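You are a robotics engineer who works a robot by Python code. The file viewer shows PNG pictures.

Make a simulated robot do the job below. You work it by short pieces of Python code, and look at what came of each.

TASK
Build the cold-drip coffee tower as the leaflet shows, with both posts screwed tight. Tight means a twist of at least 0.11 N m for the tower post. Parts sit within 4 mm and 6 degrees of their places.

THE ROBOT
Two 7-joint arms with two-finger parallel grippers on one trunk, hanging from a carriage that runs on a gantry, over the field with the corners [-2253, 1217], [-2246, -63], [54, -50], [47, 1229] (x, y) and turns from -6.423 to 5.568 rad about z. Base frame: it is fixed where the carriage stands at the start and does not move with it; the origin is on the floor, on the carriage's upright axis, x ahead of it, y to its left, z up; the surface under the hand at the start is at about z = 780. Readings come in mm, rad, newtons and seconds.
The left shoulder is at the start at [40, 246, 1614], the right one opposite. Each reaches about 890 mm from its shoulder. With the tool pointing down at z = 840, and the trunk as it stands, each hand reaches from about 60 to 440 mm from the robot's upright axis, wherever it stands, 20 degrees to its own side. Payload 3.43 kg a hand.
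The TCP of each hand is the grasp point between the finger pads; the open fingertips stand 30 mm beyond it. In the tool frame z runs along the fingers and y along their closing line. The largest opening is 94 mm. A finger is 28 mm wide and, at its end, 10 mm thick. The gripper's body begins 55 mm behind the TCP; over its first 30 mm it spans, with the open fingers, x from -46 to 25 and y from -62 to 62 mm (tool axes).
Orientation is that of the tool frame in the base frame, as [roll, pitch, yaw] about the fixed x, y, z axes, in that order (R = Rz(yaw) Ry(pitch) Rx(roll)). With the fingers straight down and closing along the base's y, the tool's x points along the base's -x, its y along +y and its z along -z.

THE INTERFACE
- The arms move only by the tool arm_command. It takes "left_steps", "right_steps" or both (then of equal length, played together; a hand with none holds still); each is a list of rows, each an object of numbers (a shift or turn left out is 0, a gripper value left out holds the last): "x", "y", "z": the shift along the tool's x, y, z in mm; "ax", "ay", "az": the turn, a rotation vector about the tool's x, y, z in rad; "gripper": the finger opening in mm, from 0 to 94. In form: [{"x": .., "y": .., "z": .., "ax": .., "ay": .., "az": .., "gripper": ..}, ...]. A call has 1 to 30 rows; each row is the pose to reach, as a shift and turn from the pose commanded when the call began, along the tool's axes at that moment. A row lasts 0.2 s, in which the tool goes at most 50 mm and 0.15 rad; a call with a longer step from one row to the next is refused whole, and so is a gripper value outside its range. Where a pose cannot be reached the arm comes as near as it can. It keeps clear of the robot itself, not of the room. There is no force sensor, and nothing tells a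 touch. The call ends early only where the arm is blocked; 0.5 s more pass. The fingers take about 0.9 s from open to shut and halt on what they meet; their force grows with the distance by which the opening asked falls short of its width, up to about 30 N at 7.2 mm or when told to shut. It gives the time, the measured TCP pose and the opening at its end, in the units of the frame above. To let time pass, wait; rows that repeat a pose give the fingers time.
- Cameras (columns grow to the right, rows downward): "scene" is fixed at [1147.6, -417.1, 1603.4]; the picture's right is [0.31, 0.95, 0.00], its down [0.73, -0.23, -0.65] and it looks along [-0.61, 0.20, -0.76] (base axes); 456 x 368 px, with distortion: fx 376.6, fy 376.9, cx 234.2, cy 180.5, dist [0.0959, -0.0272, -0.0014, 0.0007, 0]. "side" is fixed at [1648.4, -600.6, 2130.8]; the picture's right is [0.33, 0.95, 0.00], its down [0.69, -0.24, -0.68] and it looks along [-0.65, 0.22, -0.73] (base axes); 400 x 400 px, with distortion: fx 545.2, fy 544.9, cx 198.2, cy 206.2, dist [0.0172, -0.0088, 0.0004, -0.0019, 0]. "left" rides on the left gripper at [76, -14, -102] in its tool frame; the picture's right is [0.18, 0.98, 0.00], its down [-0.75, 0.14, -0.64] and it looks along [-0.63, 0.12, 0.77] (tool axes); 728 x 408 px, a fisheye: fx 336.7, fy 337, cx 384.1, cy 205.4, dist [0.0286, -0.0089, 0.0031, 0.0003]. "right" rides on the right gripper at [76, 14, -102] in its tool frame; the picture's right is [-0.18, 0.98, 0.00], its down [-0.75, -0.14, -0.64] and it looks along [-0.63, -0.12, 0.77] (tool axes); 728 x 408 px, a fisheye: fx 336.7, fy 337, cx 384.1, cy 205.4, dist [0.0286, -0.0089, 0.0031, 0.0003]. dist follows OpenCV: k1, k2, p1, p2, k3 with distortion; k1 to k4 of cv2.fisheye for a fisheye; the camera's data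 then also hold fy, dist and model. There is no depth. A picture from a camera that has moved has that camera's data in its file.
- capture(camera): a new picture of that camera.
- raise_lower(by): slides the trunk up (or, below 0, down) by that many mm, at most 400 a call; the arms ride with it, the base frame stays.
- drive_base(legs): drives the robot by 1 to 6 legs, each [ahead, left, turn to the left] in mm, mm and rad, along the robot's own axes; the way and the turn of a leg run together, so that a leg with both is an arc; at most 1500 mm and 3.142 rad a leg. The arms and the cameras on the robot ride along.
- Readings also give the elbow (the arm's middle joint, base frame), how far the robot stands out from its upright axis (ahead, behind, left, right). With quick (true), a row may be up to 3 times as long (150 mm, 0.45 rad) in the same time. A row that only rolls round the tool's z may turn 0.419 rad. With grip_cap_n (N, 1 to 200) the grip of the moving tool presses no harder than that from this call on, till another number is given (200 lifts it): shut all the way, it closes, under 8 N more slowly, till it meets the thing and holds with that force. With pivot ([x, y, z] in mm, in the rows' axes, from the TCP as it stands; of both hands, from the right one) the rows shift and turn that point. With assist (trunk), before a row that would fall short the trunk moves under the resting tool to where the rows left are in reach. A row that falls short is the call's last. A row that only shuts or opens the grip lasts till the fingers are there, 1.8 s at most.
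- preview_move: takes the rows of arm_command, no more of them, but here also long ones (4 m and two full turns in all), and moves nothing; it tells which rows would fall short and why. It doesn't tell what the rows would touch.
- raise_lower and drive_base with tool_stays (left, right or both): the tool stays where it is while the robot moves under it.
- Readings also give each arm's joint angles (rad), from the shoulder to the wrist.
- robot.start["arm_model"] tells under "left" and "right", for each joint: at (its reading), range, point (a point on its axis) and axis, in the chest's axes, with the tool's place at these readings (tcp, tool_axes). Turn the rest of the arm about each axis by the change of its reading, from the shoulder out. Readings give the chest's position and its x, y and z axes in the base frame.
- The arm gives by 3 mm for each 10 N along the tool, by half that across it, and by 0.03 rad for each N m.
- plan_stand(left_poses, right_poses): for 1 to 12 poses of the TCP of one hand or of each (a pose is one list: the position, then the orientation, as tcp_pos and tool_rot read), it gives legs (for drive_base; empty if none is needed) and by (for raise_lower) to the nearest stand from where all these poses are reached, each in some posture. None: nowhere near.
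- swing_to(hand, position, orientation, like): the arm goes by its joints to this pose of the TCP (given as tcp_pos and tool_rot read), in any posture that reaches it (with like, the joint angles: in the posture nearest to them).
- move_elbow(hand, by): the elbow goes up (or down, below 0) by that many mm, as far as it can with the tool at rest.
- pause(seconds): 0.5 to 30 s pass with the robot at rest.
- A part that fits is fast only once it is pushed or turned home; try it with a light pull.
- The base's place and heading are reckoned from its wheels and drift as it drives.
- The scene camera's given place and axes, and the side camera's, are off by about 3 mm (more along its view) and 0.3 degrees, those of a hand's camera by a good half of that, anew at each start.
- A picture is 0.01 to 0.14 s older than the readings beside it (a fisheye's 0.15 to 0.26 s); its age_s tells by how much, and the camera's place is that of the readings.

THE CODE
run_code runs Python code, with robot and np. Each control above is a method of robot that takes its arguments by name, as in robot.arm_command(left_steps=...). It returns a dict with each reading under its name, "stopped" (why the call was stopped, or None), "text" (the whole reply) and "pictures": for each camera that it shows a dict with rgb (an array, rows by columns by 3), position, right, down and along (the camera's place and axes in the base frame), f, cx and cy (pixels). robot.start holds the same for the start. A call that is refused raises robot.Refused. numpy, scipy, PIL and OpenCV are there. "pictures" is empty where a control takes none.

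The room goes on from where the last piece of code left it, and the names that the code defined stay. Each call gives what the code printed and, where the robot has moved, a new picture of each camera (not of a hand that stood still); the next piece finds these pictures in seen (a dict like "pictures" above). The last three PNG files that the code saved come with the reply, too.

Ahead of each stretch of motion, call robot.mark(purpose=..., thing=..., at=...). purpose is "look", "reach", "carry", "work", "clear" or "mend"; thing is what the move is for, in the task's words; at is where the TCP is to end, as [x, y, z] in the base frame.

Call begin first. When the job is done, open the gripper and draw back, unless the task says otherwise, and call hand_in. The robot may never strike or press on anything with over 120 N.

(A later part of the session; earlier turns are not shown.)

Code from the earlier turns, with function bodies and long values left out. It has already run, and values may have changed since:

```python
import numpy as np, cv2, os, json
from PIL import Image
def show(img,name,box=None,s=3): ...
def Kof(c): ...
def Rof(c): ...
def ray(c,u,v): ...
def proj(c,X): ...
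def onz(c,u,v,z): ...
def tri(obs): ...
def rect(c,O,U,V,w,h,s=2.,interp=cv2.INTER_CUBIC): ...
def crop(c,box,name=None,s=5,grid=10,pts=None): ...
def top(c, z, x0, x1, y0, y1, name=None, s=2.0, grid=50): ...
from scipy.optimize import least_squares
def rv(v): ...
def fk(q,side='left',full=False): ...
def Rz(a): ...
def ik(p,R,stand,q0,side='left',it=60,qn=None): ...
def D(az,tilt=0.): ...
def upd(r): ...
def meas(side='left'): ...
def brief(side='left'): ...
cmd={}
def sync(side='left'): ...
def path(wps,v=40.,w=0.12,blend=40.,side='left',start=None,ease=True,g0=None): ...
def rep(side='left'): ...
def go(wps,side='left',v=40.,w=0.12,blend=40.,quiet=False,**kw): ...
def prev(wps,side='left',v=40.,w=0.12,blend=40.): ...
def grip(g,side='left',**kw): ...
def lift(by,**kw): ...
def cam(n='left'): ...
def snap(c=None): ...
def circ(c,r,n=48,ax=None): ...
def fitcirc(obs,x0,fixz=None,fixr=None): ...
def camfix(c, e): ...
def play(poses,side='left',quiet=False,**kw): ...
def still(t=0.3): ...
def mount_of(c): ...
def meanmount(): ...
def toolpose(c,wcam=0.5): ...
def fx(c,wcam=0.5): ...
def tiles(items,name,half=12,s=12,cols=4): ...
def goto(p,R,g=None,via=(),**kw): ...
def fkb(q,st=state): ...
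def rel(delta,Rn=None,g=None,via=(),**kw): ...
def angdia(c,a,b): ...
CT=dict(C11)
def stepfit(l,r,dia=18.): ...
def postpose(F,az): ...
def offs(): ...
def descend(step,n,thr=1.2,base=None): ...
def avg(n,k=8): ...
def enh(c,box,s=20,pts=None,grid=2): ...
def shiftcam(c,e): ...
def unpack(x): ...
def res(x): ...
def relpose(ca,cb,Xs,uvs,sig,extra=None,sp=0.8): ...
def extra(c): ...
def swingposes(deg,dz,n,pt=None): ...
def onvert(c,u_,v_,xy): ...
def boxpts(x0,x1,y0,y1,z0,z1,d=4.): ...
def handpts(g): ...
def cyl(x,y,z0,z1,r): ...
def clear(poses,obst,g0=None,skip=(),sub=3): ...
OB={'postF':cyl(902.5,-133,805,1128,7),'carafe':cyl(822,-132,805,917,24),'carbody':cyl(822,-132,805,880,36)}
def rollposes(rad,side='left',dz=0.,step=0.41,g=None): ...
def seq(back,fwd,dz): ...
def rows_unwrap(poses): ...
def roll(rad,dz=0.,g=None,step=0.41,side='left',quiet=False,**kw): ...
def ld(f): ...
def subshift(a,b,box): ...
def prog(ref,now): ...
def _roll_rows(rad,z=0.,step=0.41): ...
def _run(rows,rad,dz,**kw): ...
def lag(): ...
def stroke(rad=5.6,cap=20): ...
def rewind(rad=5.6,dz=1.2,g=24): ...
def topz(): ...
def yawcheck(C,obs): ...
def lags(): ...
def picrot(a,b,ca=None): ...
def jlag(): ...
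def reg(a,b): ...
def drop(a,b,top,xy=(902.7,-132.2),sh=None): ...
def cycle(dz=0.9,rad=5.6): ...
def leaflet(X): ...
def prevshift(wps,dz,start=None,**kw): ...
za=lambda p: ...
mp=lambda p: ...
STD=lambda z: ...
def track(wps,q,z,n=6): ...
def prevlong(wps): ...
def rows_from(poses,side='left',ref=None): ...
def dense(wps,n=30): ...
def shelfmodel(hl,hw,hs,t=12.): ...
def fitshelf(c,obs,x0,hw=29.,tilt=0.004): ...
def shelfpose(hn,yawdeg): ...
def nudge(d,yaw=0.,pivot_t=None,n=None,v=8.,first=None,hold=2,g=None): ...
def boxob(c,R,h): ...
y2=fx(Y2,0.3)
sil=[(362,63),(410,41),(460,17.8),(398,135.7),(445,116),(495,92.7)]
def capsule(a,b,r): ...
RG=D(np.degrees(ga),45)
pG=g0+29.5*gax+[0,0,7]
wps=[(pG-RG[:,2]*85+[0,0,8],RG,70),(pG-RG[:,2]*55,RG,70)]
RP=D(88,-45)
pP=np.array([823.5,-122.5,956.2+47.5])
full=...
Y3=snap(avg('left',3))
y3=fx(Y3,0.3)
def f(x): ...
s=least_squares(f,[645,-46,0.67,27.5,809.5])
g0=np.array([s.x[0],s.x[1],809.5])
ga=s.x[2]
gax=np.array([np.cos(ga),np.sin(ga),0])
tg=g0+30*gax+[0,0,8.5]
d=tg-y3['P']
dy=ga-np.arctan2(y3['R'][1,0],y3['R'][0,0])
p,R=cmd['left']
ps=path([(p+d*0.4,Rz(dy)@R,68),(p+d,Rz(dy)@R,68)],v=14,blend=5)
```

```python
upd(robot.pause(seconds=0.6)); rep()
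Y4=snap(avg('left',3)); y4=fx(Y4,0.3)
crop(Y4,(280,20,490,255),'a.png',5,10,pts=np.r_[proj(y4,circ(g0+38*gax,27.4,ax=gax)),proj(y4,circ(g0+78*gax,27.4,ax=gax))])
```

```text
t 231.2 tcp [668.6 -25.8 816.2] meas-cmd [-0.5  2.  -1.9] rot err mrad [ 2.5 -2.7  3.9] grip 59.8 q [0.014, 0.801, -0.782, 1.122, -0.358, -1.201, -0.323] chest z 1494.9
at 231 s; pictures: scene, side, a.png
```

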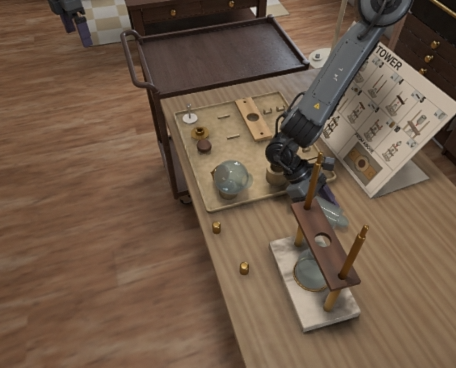

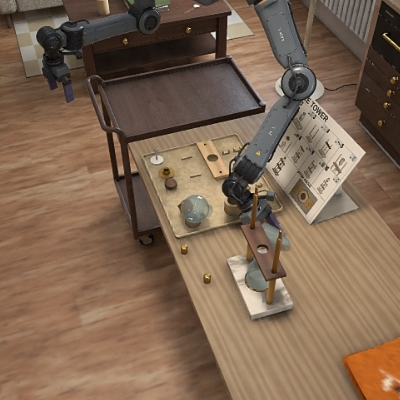

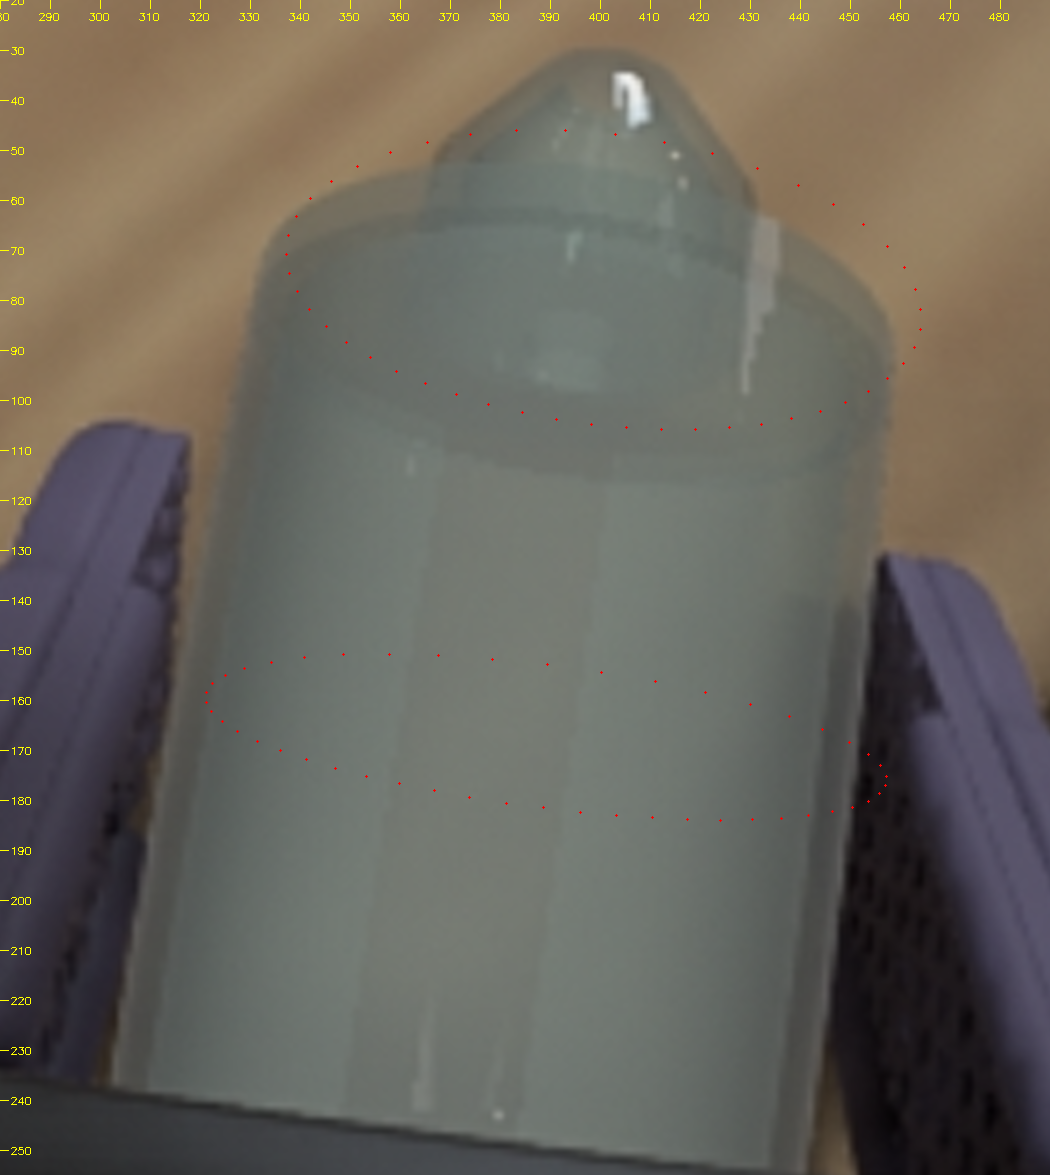

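```python
def silfit(c,sil_,r):
    def f(x):
        c0=np.array([x[0],x[1],x[3]]); ax=np.array([np.cos(x[2]),np.sin(x[2]),0]); out=[]
        for uv in sil_:
            o,d=ray(c,*uv); n=np.cross(d,ax); n/=np.linalg.norm(n); out.append(abs((c0-o)@n)-r)
        return out+[(c0-g0)@ax]
    s=least_squares(f,[645,-46,0.64,809.5]); return s.x.round(3).tolist()
s4=[(303,232),(315.5,152),(329.5,82),(443,250),(452,160),(458.7,92)]
for r_ in (27.4,28.5,29.9):
    print(r_,silfit(y2,sil,r_),silfit(y3,[(321,170),(331,122),(345,64),(425.5,192),(434,130),(442.3,72)],r_),silfit(y4,s4,r_))
p,R=cmd['left']; ps=path([(p+[0,0,25],R,None)],v=10); play(ps+[ps[-1]]*2)
Y5=snap(avg('left',3)); print(subshift(Y4['rgb'],Y5['rgb'],(380,26,425,50)))
Image.fromarray(np.hstack([crop(Y4,(290,20,480,255),None,3.5,20),crop(Y5,(290,20,480,255),None,3.5,20)])).save('a.png')
```

```text
27.4 [645.263, -45.832, 0.672, 809.867] [645.306, -45.884, 0.634, 808.695] [643.663, -43.621, 0.628, 809.438]
28.5 [647.185, -48.247, 0.672, 801.212] [645.595, -46.278, 0.634, 801.799] [643.971, -44.044, 0.628, 804.136]
29.9 [649.632, -51.32, 0.672, 790.197] [645.963, -46.779, 0.634, 793.024] [644.362, -44.583, 0.628, 797.389]
t 232.5 tcp [668.9 -26.2 842. ] meas-cmd [-0.2  1.6 -1.1] rot err mrad [ 2.5 -2.7  3.9] grip 57.7 q [-0.051, 0.848, -0.688, 1.244, -0.433, -1.258, -0.291] chest z 1494.9
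[-1.03, -14.79]
at 233 s; pictures: scene, left, side, a.png
```

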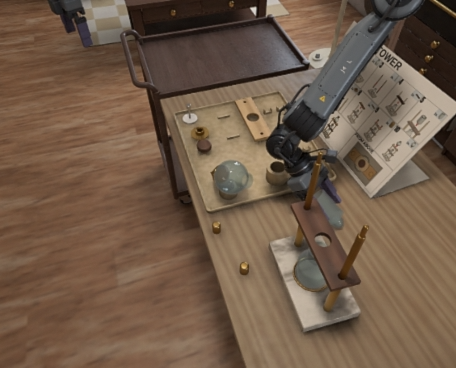

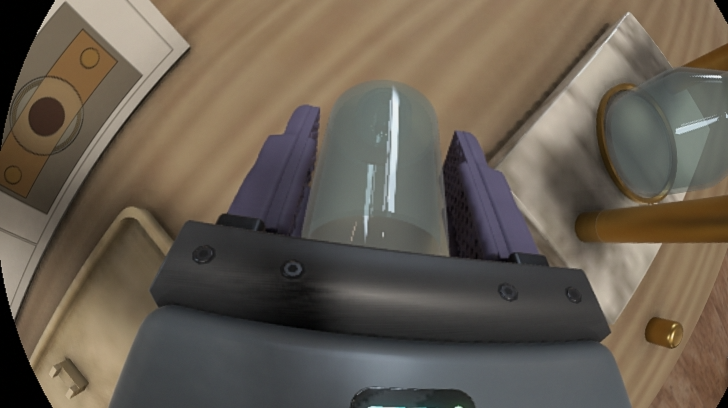

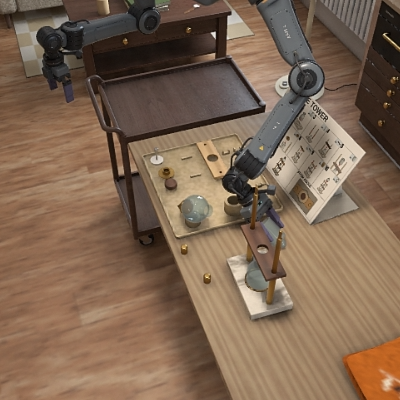

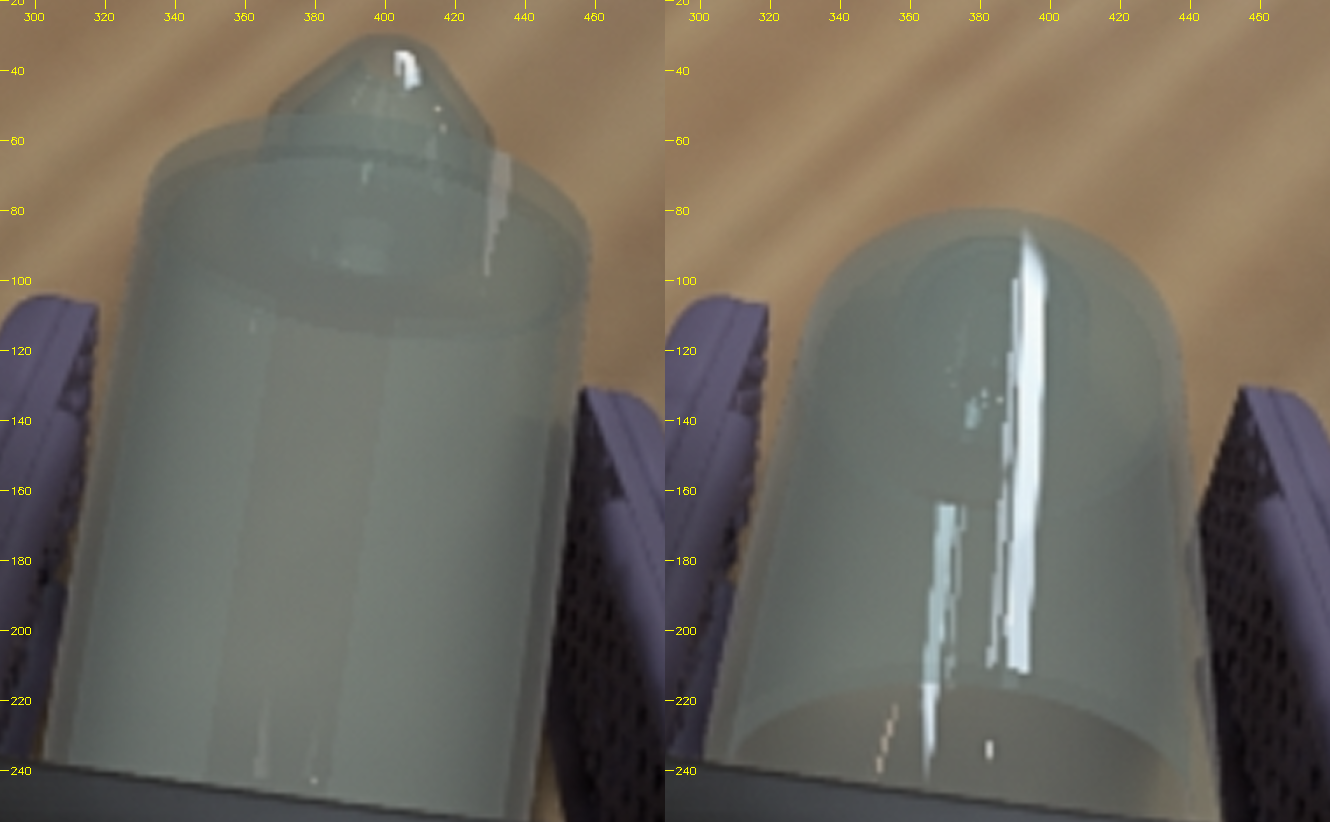

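```python
y5=fx(Y5,0.3); sA=avg('scene',3)
def cylfit(c,sil_,circs,x0,r=27.4):
    # x: rim centre (3), azimuth, dip ; circs: list of (distance from rim, radius, pixels)
    def f(x):
        c0=x[:3]; ax=np.array([np.cos(x[3])*np.cos(x[4]),np.sin(x[3])*np.cos(x[4]),-np.sin(x[4])]); out=[]
        for uv in sil_:
            o,d=ray(c,*uv); n=np.cross(d,ax); n/=np.linalg.norm(n); out.append(abs((c0-o)@n)-r)
        for t,rr,pts_ in circs:
            for uv in pts_:
                o,d=ray(c,*uv); cc=c0+t*ax; k=(cc-o)@ax/(d@ax); out.append((np.linalg.norm(o+k*d-cc)-rr)*min(1,abs(d@ax)*1.5))
        return out
    s=least_squares(f,x0); x=s.x; ax=np.array([np.cos(x[3])*np.cos(x[4]),np.sin(x[3])*np.cos(x[4]),-np.sin(x[4])])
    return x[:3],ax,np.round(s.fun,1)
c0,ax,e=cylfit(y5,[(302,230),(315,170),(329,120),(448,248),(443,180),(439,130)],[(78,27.4,[(385,79.5),(350,89),(420,93)]),(0,27.4,[(375,212),(330,222),(420,224)])],[655,-35,845,0.63,0.6])
print('rim',c0,'axis',ax*100,'dip',np.degrees(np.arcsin(-ax[2])),'tip',c0+102*ax,e)
print('in tool: rim',y5['R'].T@(c0-y5['P']),'axis',y5['R'].T@ax*100)
c04=np.array([643.66,-43.6,809.4]); ax4=np.array([np.cos(.628),np.sin(.628),0]); print('before: rim',y4['R'].T@(c04-y4['P']),'axis',y4['R'].T@ax4*100)
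print('lowest: body',(c0+78*ax)[2]-27.4*np.hypot(ax[0],ax[1]),'spout',(c0+90*ax)[2]-15*np.hypot(ax[0],ax[1]),(c0+102*ax)[2]-6.5*np.hypot(ax[0],ax[1]))
crop(Y5,(290,60,480,255),'a.png',5,10,pts=np.r_[proj(y5,circ(c0,27.4,ax=ax)),proj(y5,circ(c0+78*ax,27.4,ax=ax))])
crop(sA,(290,160,370,245),'b.png',10,10)
```

```text
rim [645.9 -43.1 845.9] axis [ 67.4  48.5 -55.7] dip 33.871601951848355 tip [714.7   6.4 789.1] [-0.   0.5  0.1 -0.6 -0.1  0.6  0.2 -0.2 -0.2  0.9 -1.2  0. ]
in tool: rim [-17.1  -0.2 -23.1] axis [18.8  0.8 98.2]
before: rim [-26.5  -0.4 -16.9] axis [70.4  0.5 71. ]
lowest: body 779.7266511856191 spout 783.3342262743993 783.7036757311062
at 233 s; pictures: a.png, b.png
```

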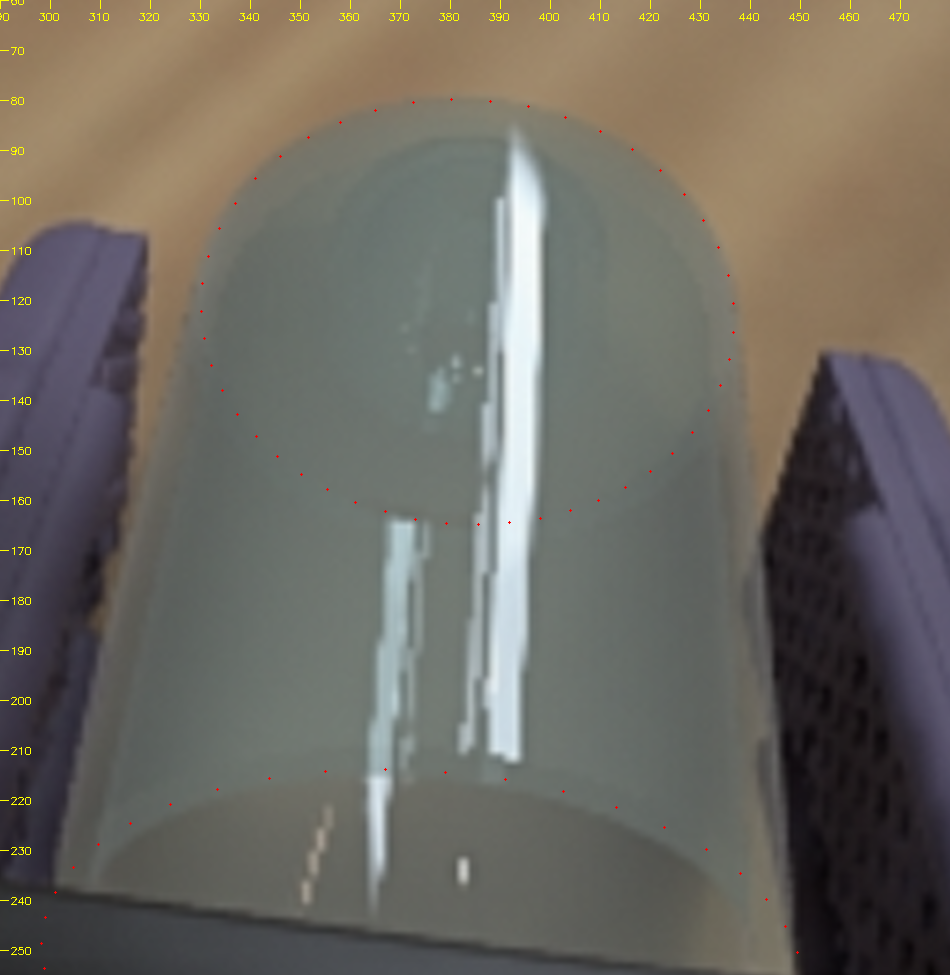

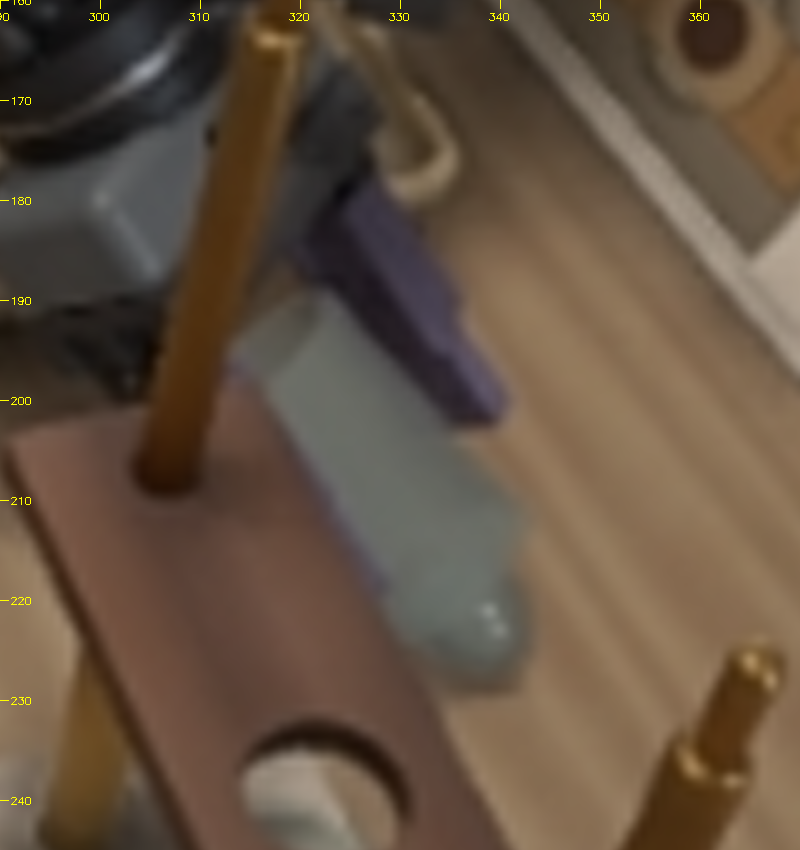

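```python
p,R=cmd['left']; off=y5['P']-p
tip=c0+100*ax-off; axis=np.cross([0,0,1.],[np.cos(.63),np.sin(.63),0])   # turning about this raises the rim
ang=np.pi/2-np.arcsin(-ax[2]); print(np.degrees(ang))
ps=[]; n=12; wt=np.ones(n); wt[0]=wt[-1]=0.45
for a in np.cumsum(wt)/wt.sum():
    Q=rv(axis*ang*a); ps.append((tip+Q@(p-tip)+[0,0,2*a+14*a**3],Q@R,None))
print(ps[-1][0],ps[-1][1]@(y5['R'].T@ax)*100)
OB.pop('glass',None); clear(ps,OB); t=robot.preview_move(left_steps=rows_from(ps))['text']; print(t)
if 'every row' in t and (ps[-1][1]@(y5['R'].T@ax))[2]<-0.99:
    play(ps+[ps[-1]]*2,grip_cap_n=25)
    Y6=snap(avg('left',3)); y6=fx(Y6,0.3); sA=avg('scene',3)
    crop(Y6,(290,40,480,255),'a.png',5,10); crop(sA,(300,160,390,245),'b.png',10,10)
```

```text
56.128398048151645
[723.3  11.7 881.6] [   0.2   -1.  -100. ]
{('fing', 'base'): (18.9, 0), ('fing', 'table'): (28.6, 0), ('body', 'shelf'): (39.2, 3), ('wrist', 'shelf'): (48.9, 5), ('fing', 'shelf'): (55.7, 7), ('body', 'trayrim'): (58.0, 0)}
every row is in reach
t 235.4 tcp [723.   12.7 880. ] meas-cmd [-0.3  1.  -1.6] rot err mrad [ 4.8 -1.7  3.5] grip 57.6 q [-0.127, 1.031, -0.239, 0.86, -1.038, -0.01, -0.518] chest z 1494.9
at 235 s; pictures: scene, left, side, a.png, b.png
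```

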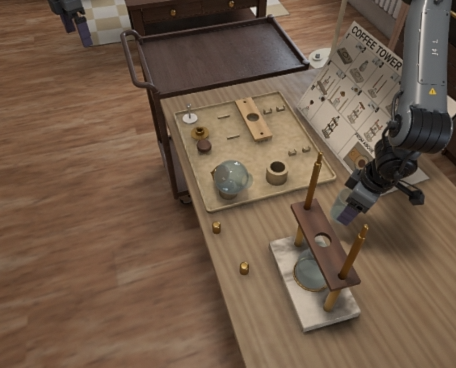

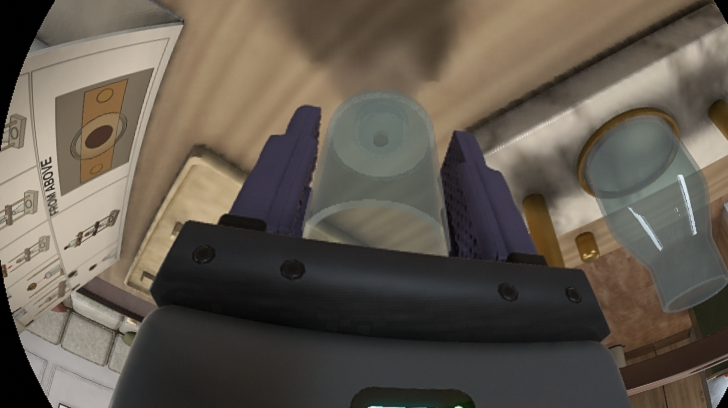

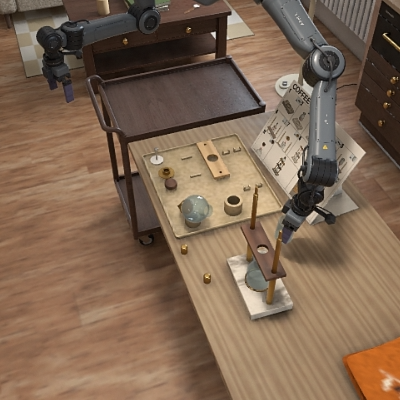

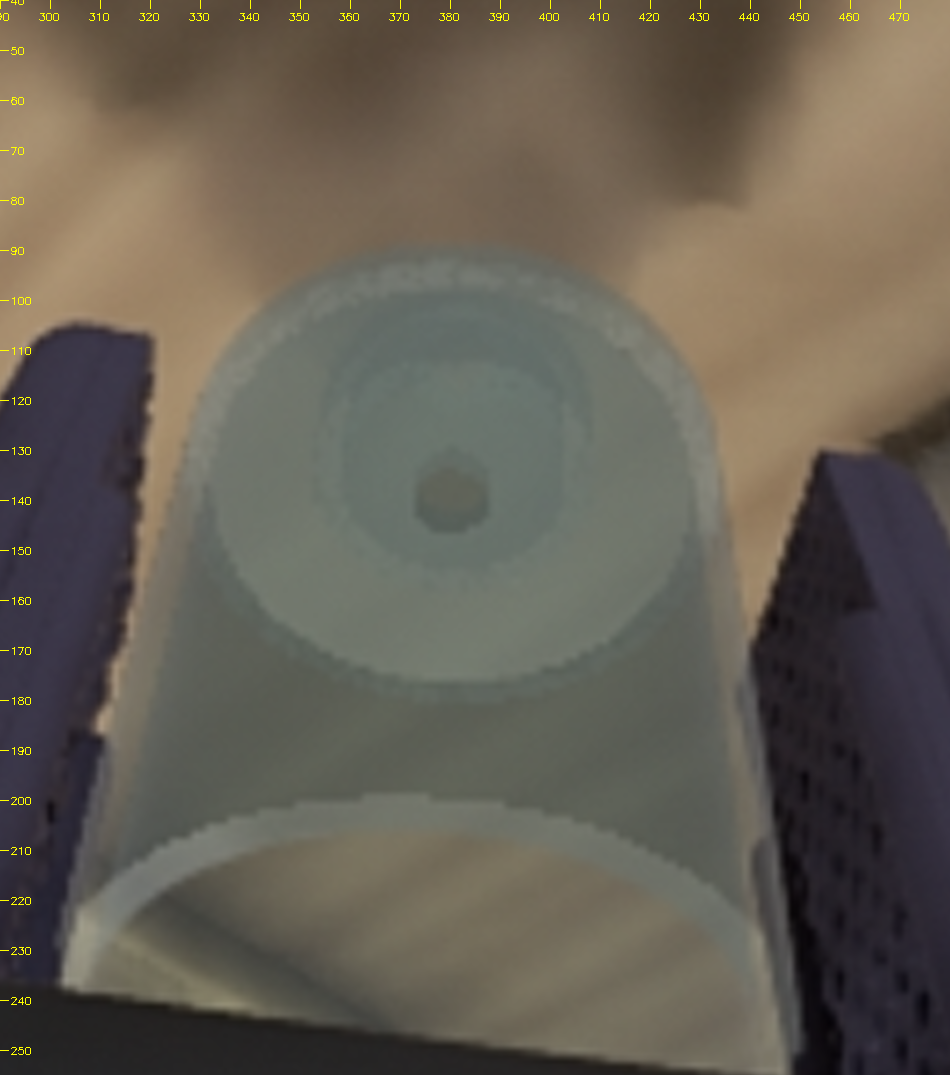

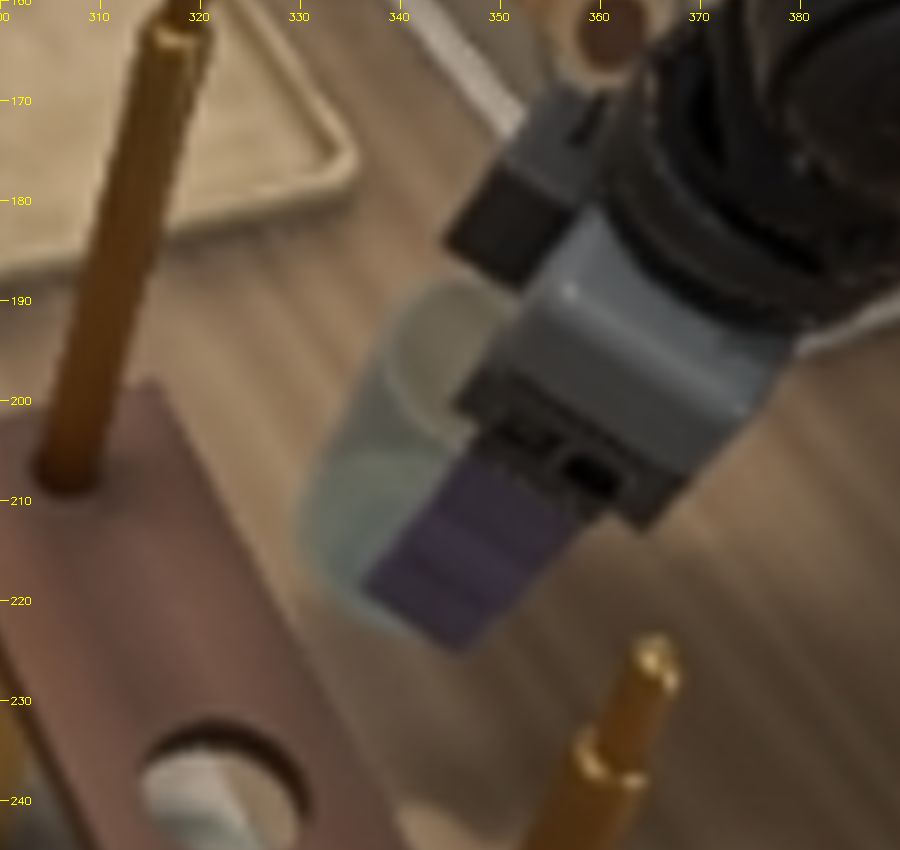

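```python
import inspect
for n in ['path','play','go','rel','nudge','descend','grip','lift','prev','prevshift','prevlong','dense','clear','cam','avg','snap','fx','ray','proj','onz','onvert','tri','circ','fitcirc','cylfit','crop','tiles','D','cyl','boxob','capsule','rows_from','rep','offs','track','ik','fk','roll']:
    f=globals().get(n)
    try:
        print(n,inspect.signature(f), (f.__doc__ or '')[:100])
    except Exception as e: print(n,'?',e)
print(meas()); print(cmd['left'])
print(OB.keys())
print(CT)
```

```text
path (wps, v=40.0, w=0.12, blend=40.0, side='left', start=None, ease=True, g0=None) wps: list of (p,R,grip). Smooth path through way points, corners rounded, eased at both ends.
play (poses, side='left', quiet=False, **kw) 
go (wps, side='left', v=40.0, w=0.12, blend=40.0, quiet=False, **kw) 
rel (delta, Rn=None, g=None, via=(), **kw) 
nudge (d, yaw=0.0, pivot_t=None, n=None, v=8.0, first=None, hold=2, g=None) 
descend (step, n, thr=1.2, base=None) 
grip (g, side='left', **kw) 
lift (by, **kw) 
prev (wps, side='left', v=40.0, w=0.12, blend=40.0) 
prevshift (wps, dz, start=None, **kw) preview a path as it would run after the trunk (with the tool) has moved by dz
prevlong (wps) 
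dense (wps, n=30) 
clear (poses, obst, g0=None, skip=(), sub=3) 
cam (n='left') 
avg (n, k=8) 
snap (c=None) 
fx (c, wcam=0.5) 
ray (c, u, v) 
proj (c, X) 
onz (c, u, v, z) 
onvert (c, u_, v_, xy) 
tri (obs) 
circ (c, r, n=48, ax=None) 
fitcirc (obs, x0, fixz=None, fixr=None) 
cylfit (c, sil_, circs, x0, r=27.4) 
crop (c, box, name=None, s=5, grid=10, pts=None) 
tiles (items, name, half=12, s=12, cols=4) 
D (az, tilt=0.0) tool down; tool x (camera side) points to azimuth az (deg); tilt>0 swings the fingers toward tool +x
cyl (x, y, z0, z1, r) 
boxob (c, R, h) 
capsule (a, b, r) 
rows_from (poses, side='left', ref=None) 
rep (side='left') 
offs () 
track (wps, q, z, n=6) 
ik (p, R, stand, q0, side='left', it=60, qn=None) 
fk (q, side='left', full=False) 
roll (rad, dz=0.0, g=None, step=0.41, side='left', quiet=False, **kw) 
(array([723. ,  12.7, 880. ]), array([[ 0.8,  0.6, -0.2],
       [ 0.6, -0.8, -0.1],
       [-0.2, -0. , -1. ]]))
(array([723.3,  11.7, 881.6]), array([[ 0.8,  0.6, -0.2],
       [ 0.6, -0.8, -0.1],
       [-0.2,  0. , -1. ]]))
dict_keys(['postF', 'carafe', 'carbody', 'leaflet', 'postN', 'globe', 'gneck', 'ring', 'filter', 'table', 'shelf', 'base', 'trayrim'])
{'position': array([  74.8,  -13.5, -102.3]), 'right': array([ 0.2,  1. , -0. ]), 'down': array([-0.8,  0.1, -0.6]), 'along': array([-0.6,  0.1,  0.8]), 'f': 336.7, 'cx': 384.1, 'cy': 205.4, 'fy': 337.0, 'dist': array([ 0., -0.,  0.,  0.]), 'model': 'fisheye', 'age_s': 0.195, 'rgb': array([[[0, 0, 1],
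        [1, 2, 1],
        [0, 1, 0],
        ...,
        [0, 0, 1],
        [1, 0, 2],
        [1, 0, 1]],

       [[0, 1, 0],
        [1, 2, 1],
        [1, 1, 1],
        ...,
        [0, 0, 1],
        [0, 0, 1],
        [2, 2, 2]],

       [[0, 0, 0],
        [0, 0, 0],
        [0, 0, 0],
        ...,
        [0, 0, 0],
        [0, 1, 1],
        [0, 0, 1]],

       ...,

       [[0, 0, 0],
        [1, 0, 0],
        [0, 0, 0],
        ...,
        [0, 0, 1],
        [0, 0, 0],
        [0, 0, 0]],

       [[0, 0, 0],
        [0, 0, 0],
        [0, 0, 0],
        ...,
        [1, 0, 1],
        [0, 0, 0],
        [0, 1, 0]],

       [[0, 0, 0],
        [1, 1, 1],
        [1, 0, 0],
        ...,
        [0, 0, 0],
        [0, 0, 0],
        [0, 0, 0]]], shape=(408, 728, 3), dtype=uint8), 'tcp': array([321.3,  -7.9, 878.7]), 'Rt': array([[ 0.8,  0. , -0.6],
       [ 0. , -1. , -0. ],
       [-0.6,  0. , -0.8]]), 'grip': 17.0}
at 235 s; pictures: none, as the robot has not moved
```

```python
np.set_printoptions(precision=3,suppress=True)
import PIL.Image as Im
Z0=avg('left',6); Zs=avg('scene',6); Zd=avg('side',6)
print(Z0.keys())
def save(c,name,s=2):
    im=Im.fromarray(np.clip(c['rgb'],0,255).astype(np.uint8)); im=im.resize((im.width*s,im.height*s),Im.LANCZOS); im.save(name)
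save(Z0,'z0.png',2); save(Zs,'zs.png',3); save(Zd,'zd.png',3)
```

```text
dict_keys(['position', 'right', 'down', 'along', 'f', 'cx', 'cy', 'fy', 'dist', 'model', 'age_s', 'rgb'])
at 235 s; pictures: z0.png, zs.png, zd.png
```

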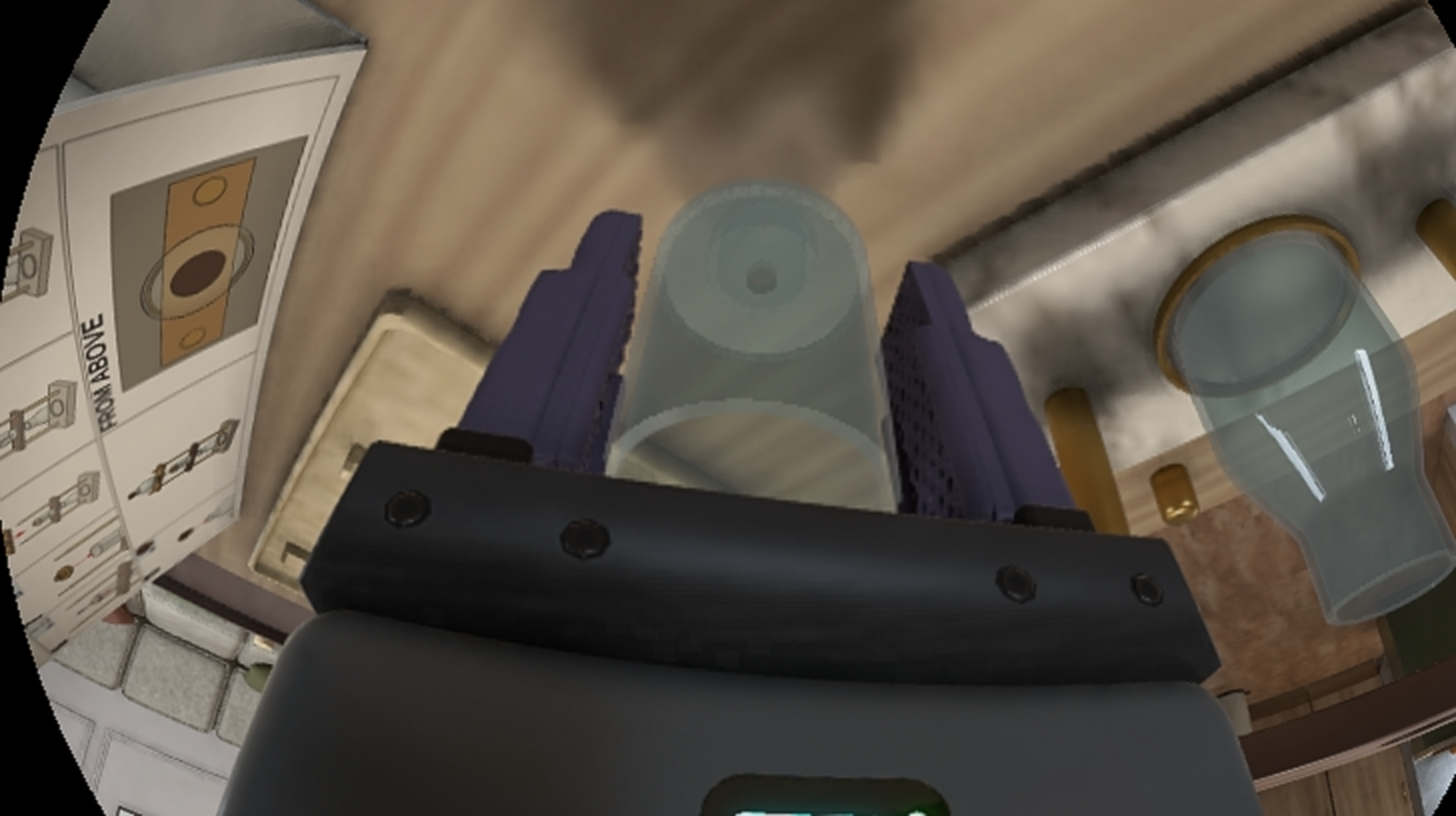

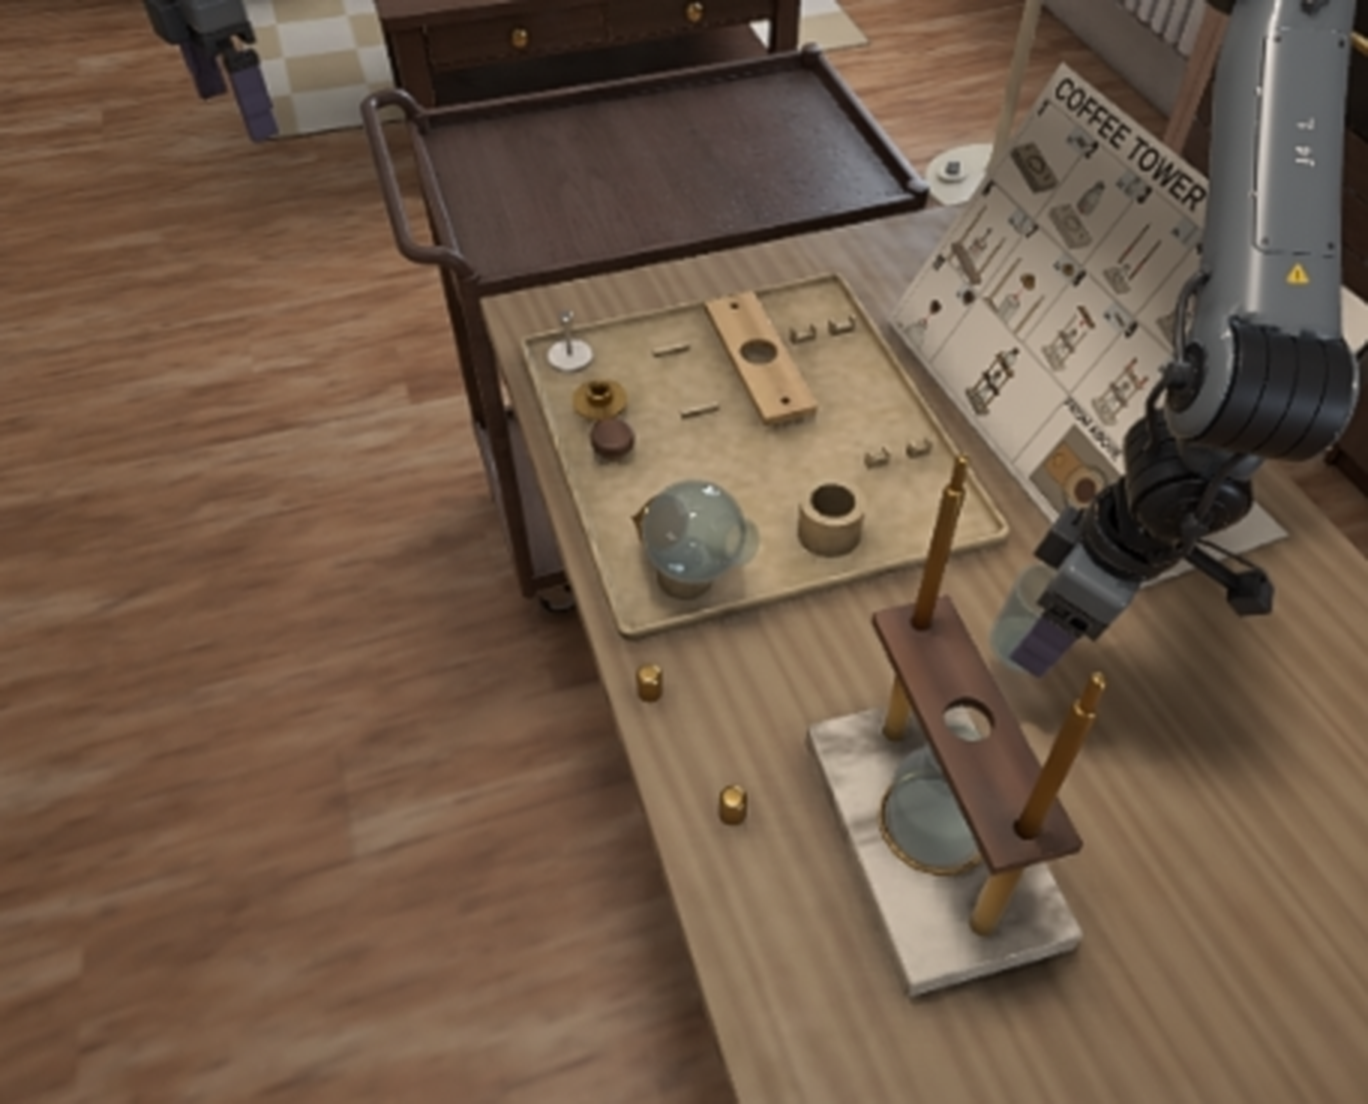

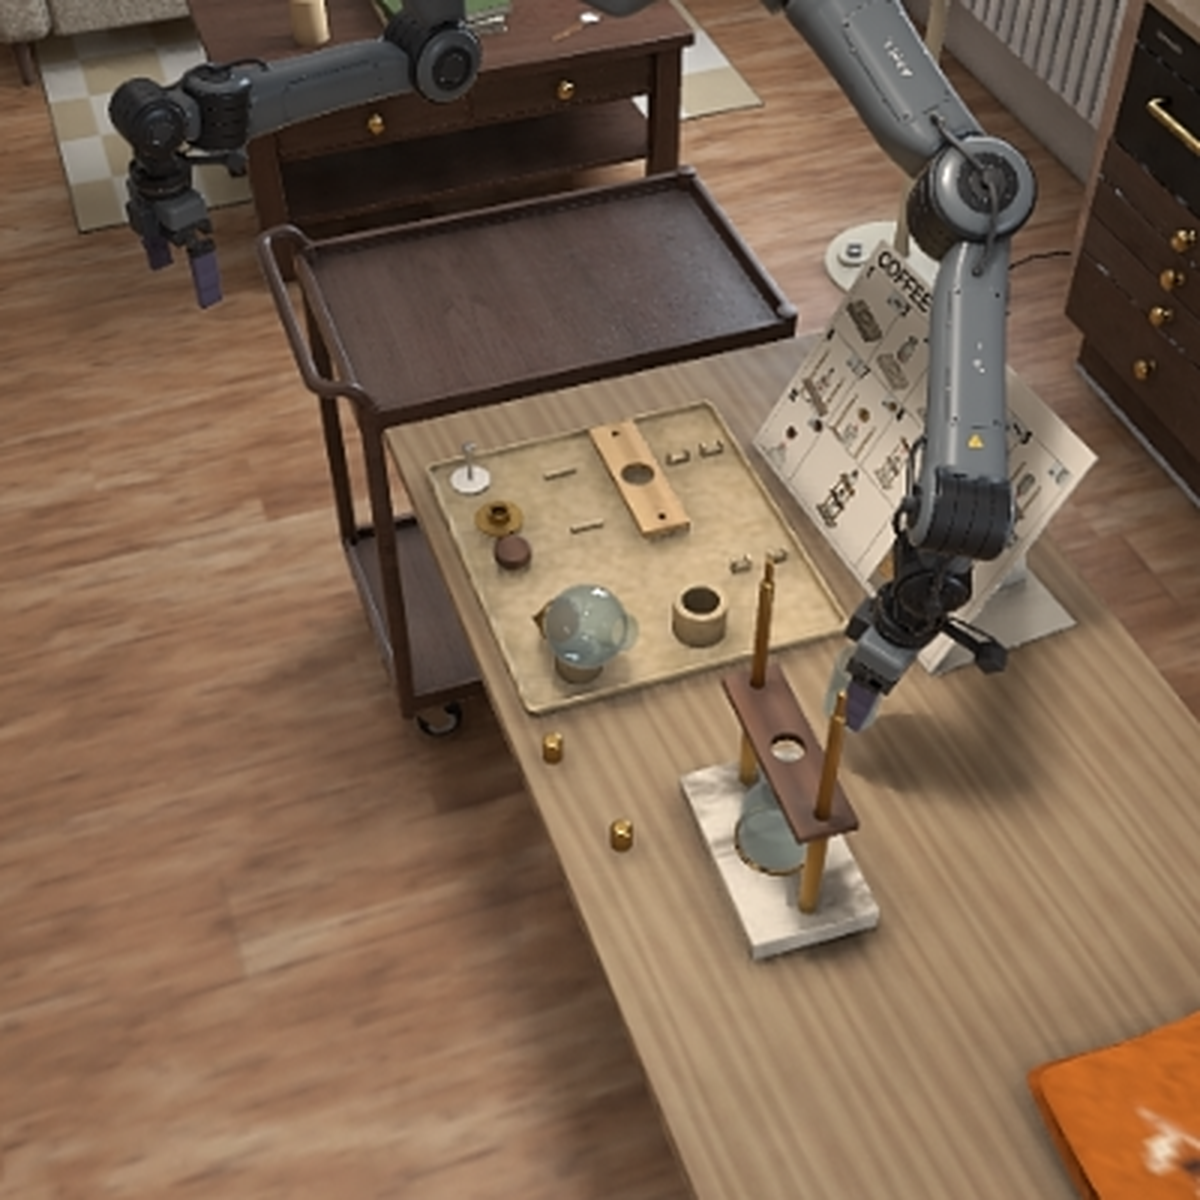

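```python
crop(Z0,(295,75,465,265),'c1.png',s=7,grid=10)
```

```text
at 235 s; pictures: c1.png
```

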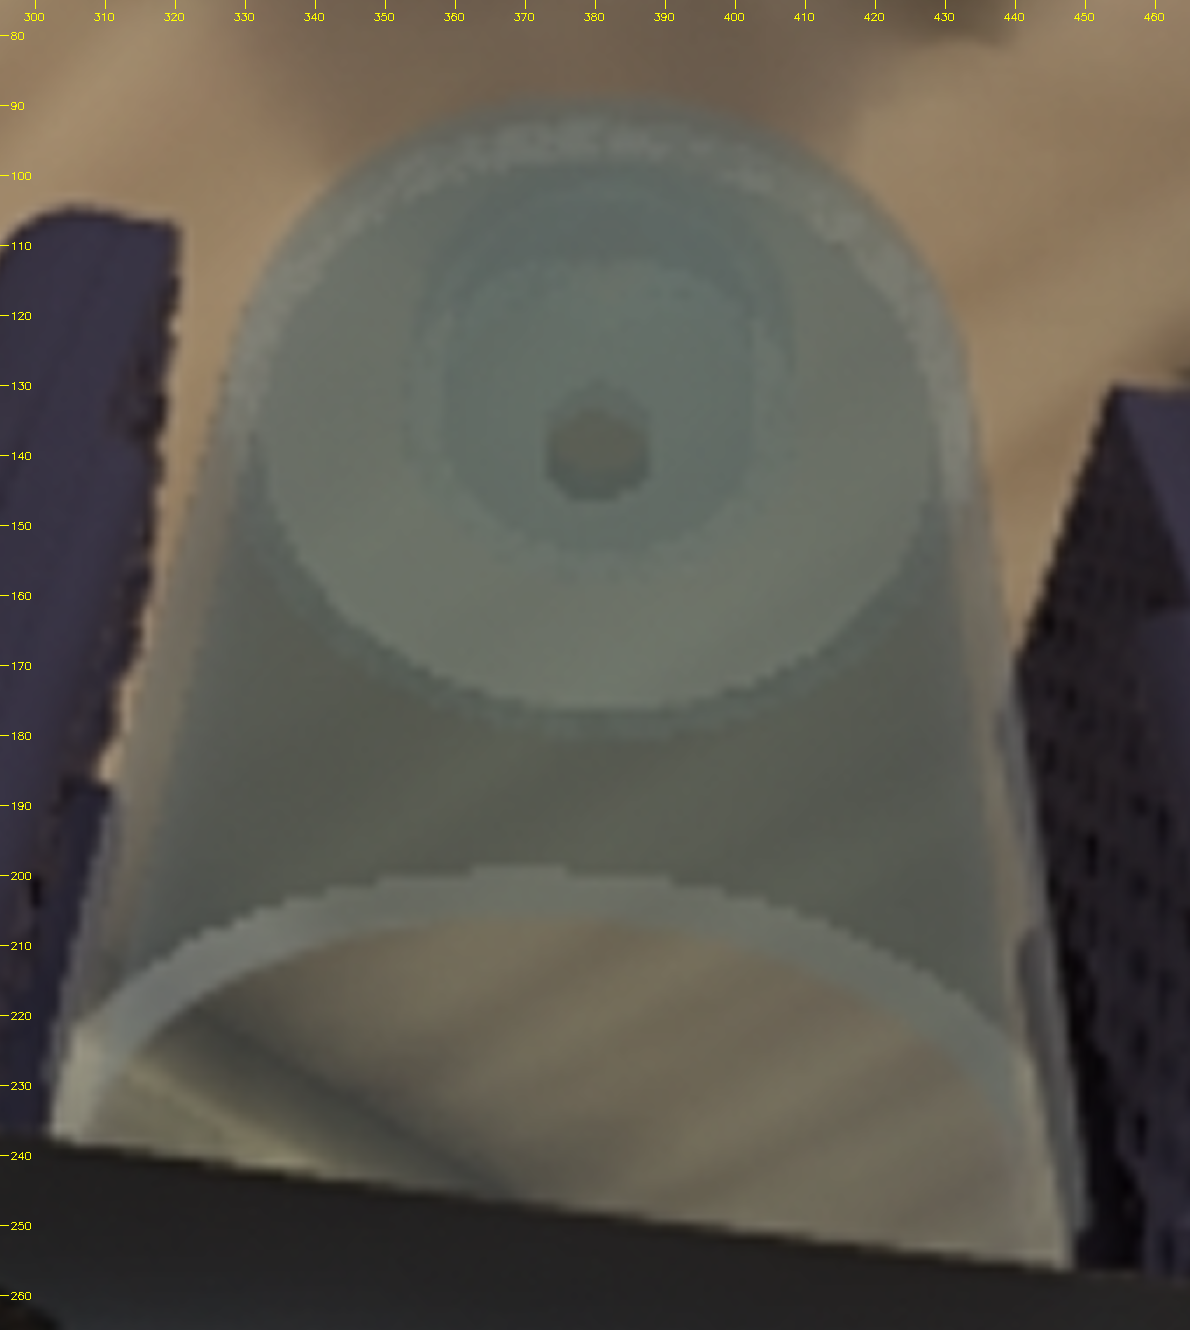

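```python
z0=fx(Z0,0.3)
P_,R_=z0['P'],z0['R']
sil_=[(324,145),(316.5,175),(308,205),(303,228),(434,135),(438,165),(443.5,205),(449,240)]
rim=[(305.5,223),(320,211),(340,202.7),(370,198.7),(400,202.3),(420,210.5),(440,225)]
bot=[(380,88.3),(360,91.5),(345,99),(334,111),(400,91),(415,98.5),(427,110.5),(380,180.5),(355,175),(405,175)]
c0=P_+R_@[-17,0,-23]; ax=R_@[0.12,0,0.99]
x0=[*c0,np.arctan2(ax[1],ax[0]),np.arcsin(-ax[2])]
c0,ax,res=cylfit(z0,sil_,[(0,27.4,rim),(78,27.4,bot)],x0)
print(c0,ax,res,'tool',R_.T@(c0-P_),R_.T@ax)
pts=[proj(z0,circ(c0+t*ax,r,60,ax)) for t,r in [(0,27.4),(0,24.5),(78,27.4),(78,15),(91,15),(102,6.5),(75,24.5)]]
crop(Z0,(295,75,465,265),'c1.png',s=7,grid=10,pts=np.concatenate(pts))
print(proj(z0,c0+75*ax))
```

```text
[716.062  10.498 907.867] [-0.104 -0.087 -0.991] [-0.5 -1.  -0.9 -1.3 -0.1 -0.8 -1.2 -1.1 -0.1  0.1  0.2  0.3  0.2 -0.2 -0.5  0.5  0.6  0.7  0.5  0.8  0.9  0.8  0.9  1.2  0.2] tool [-12.613  -0.713 -26.036] [0.054 0.012 0.998]
[380.42 141.07]
at 235 s; pictures: c1.png
```

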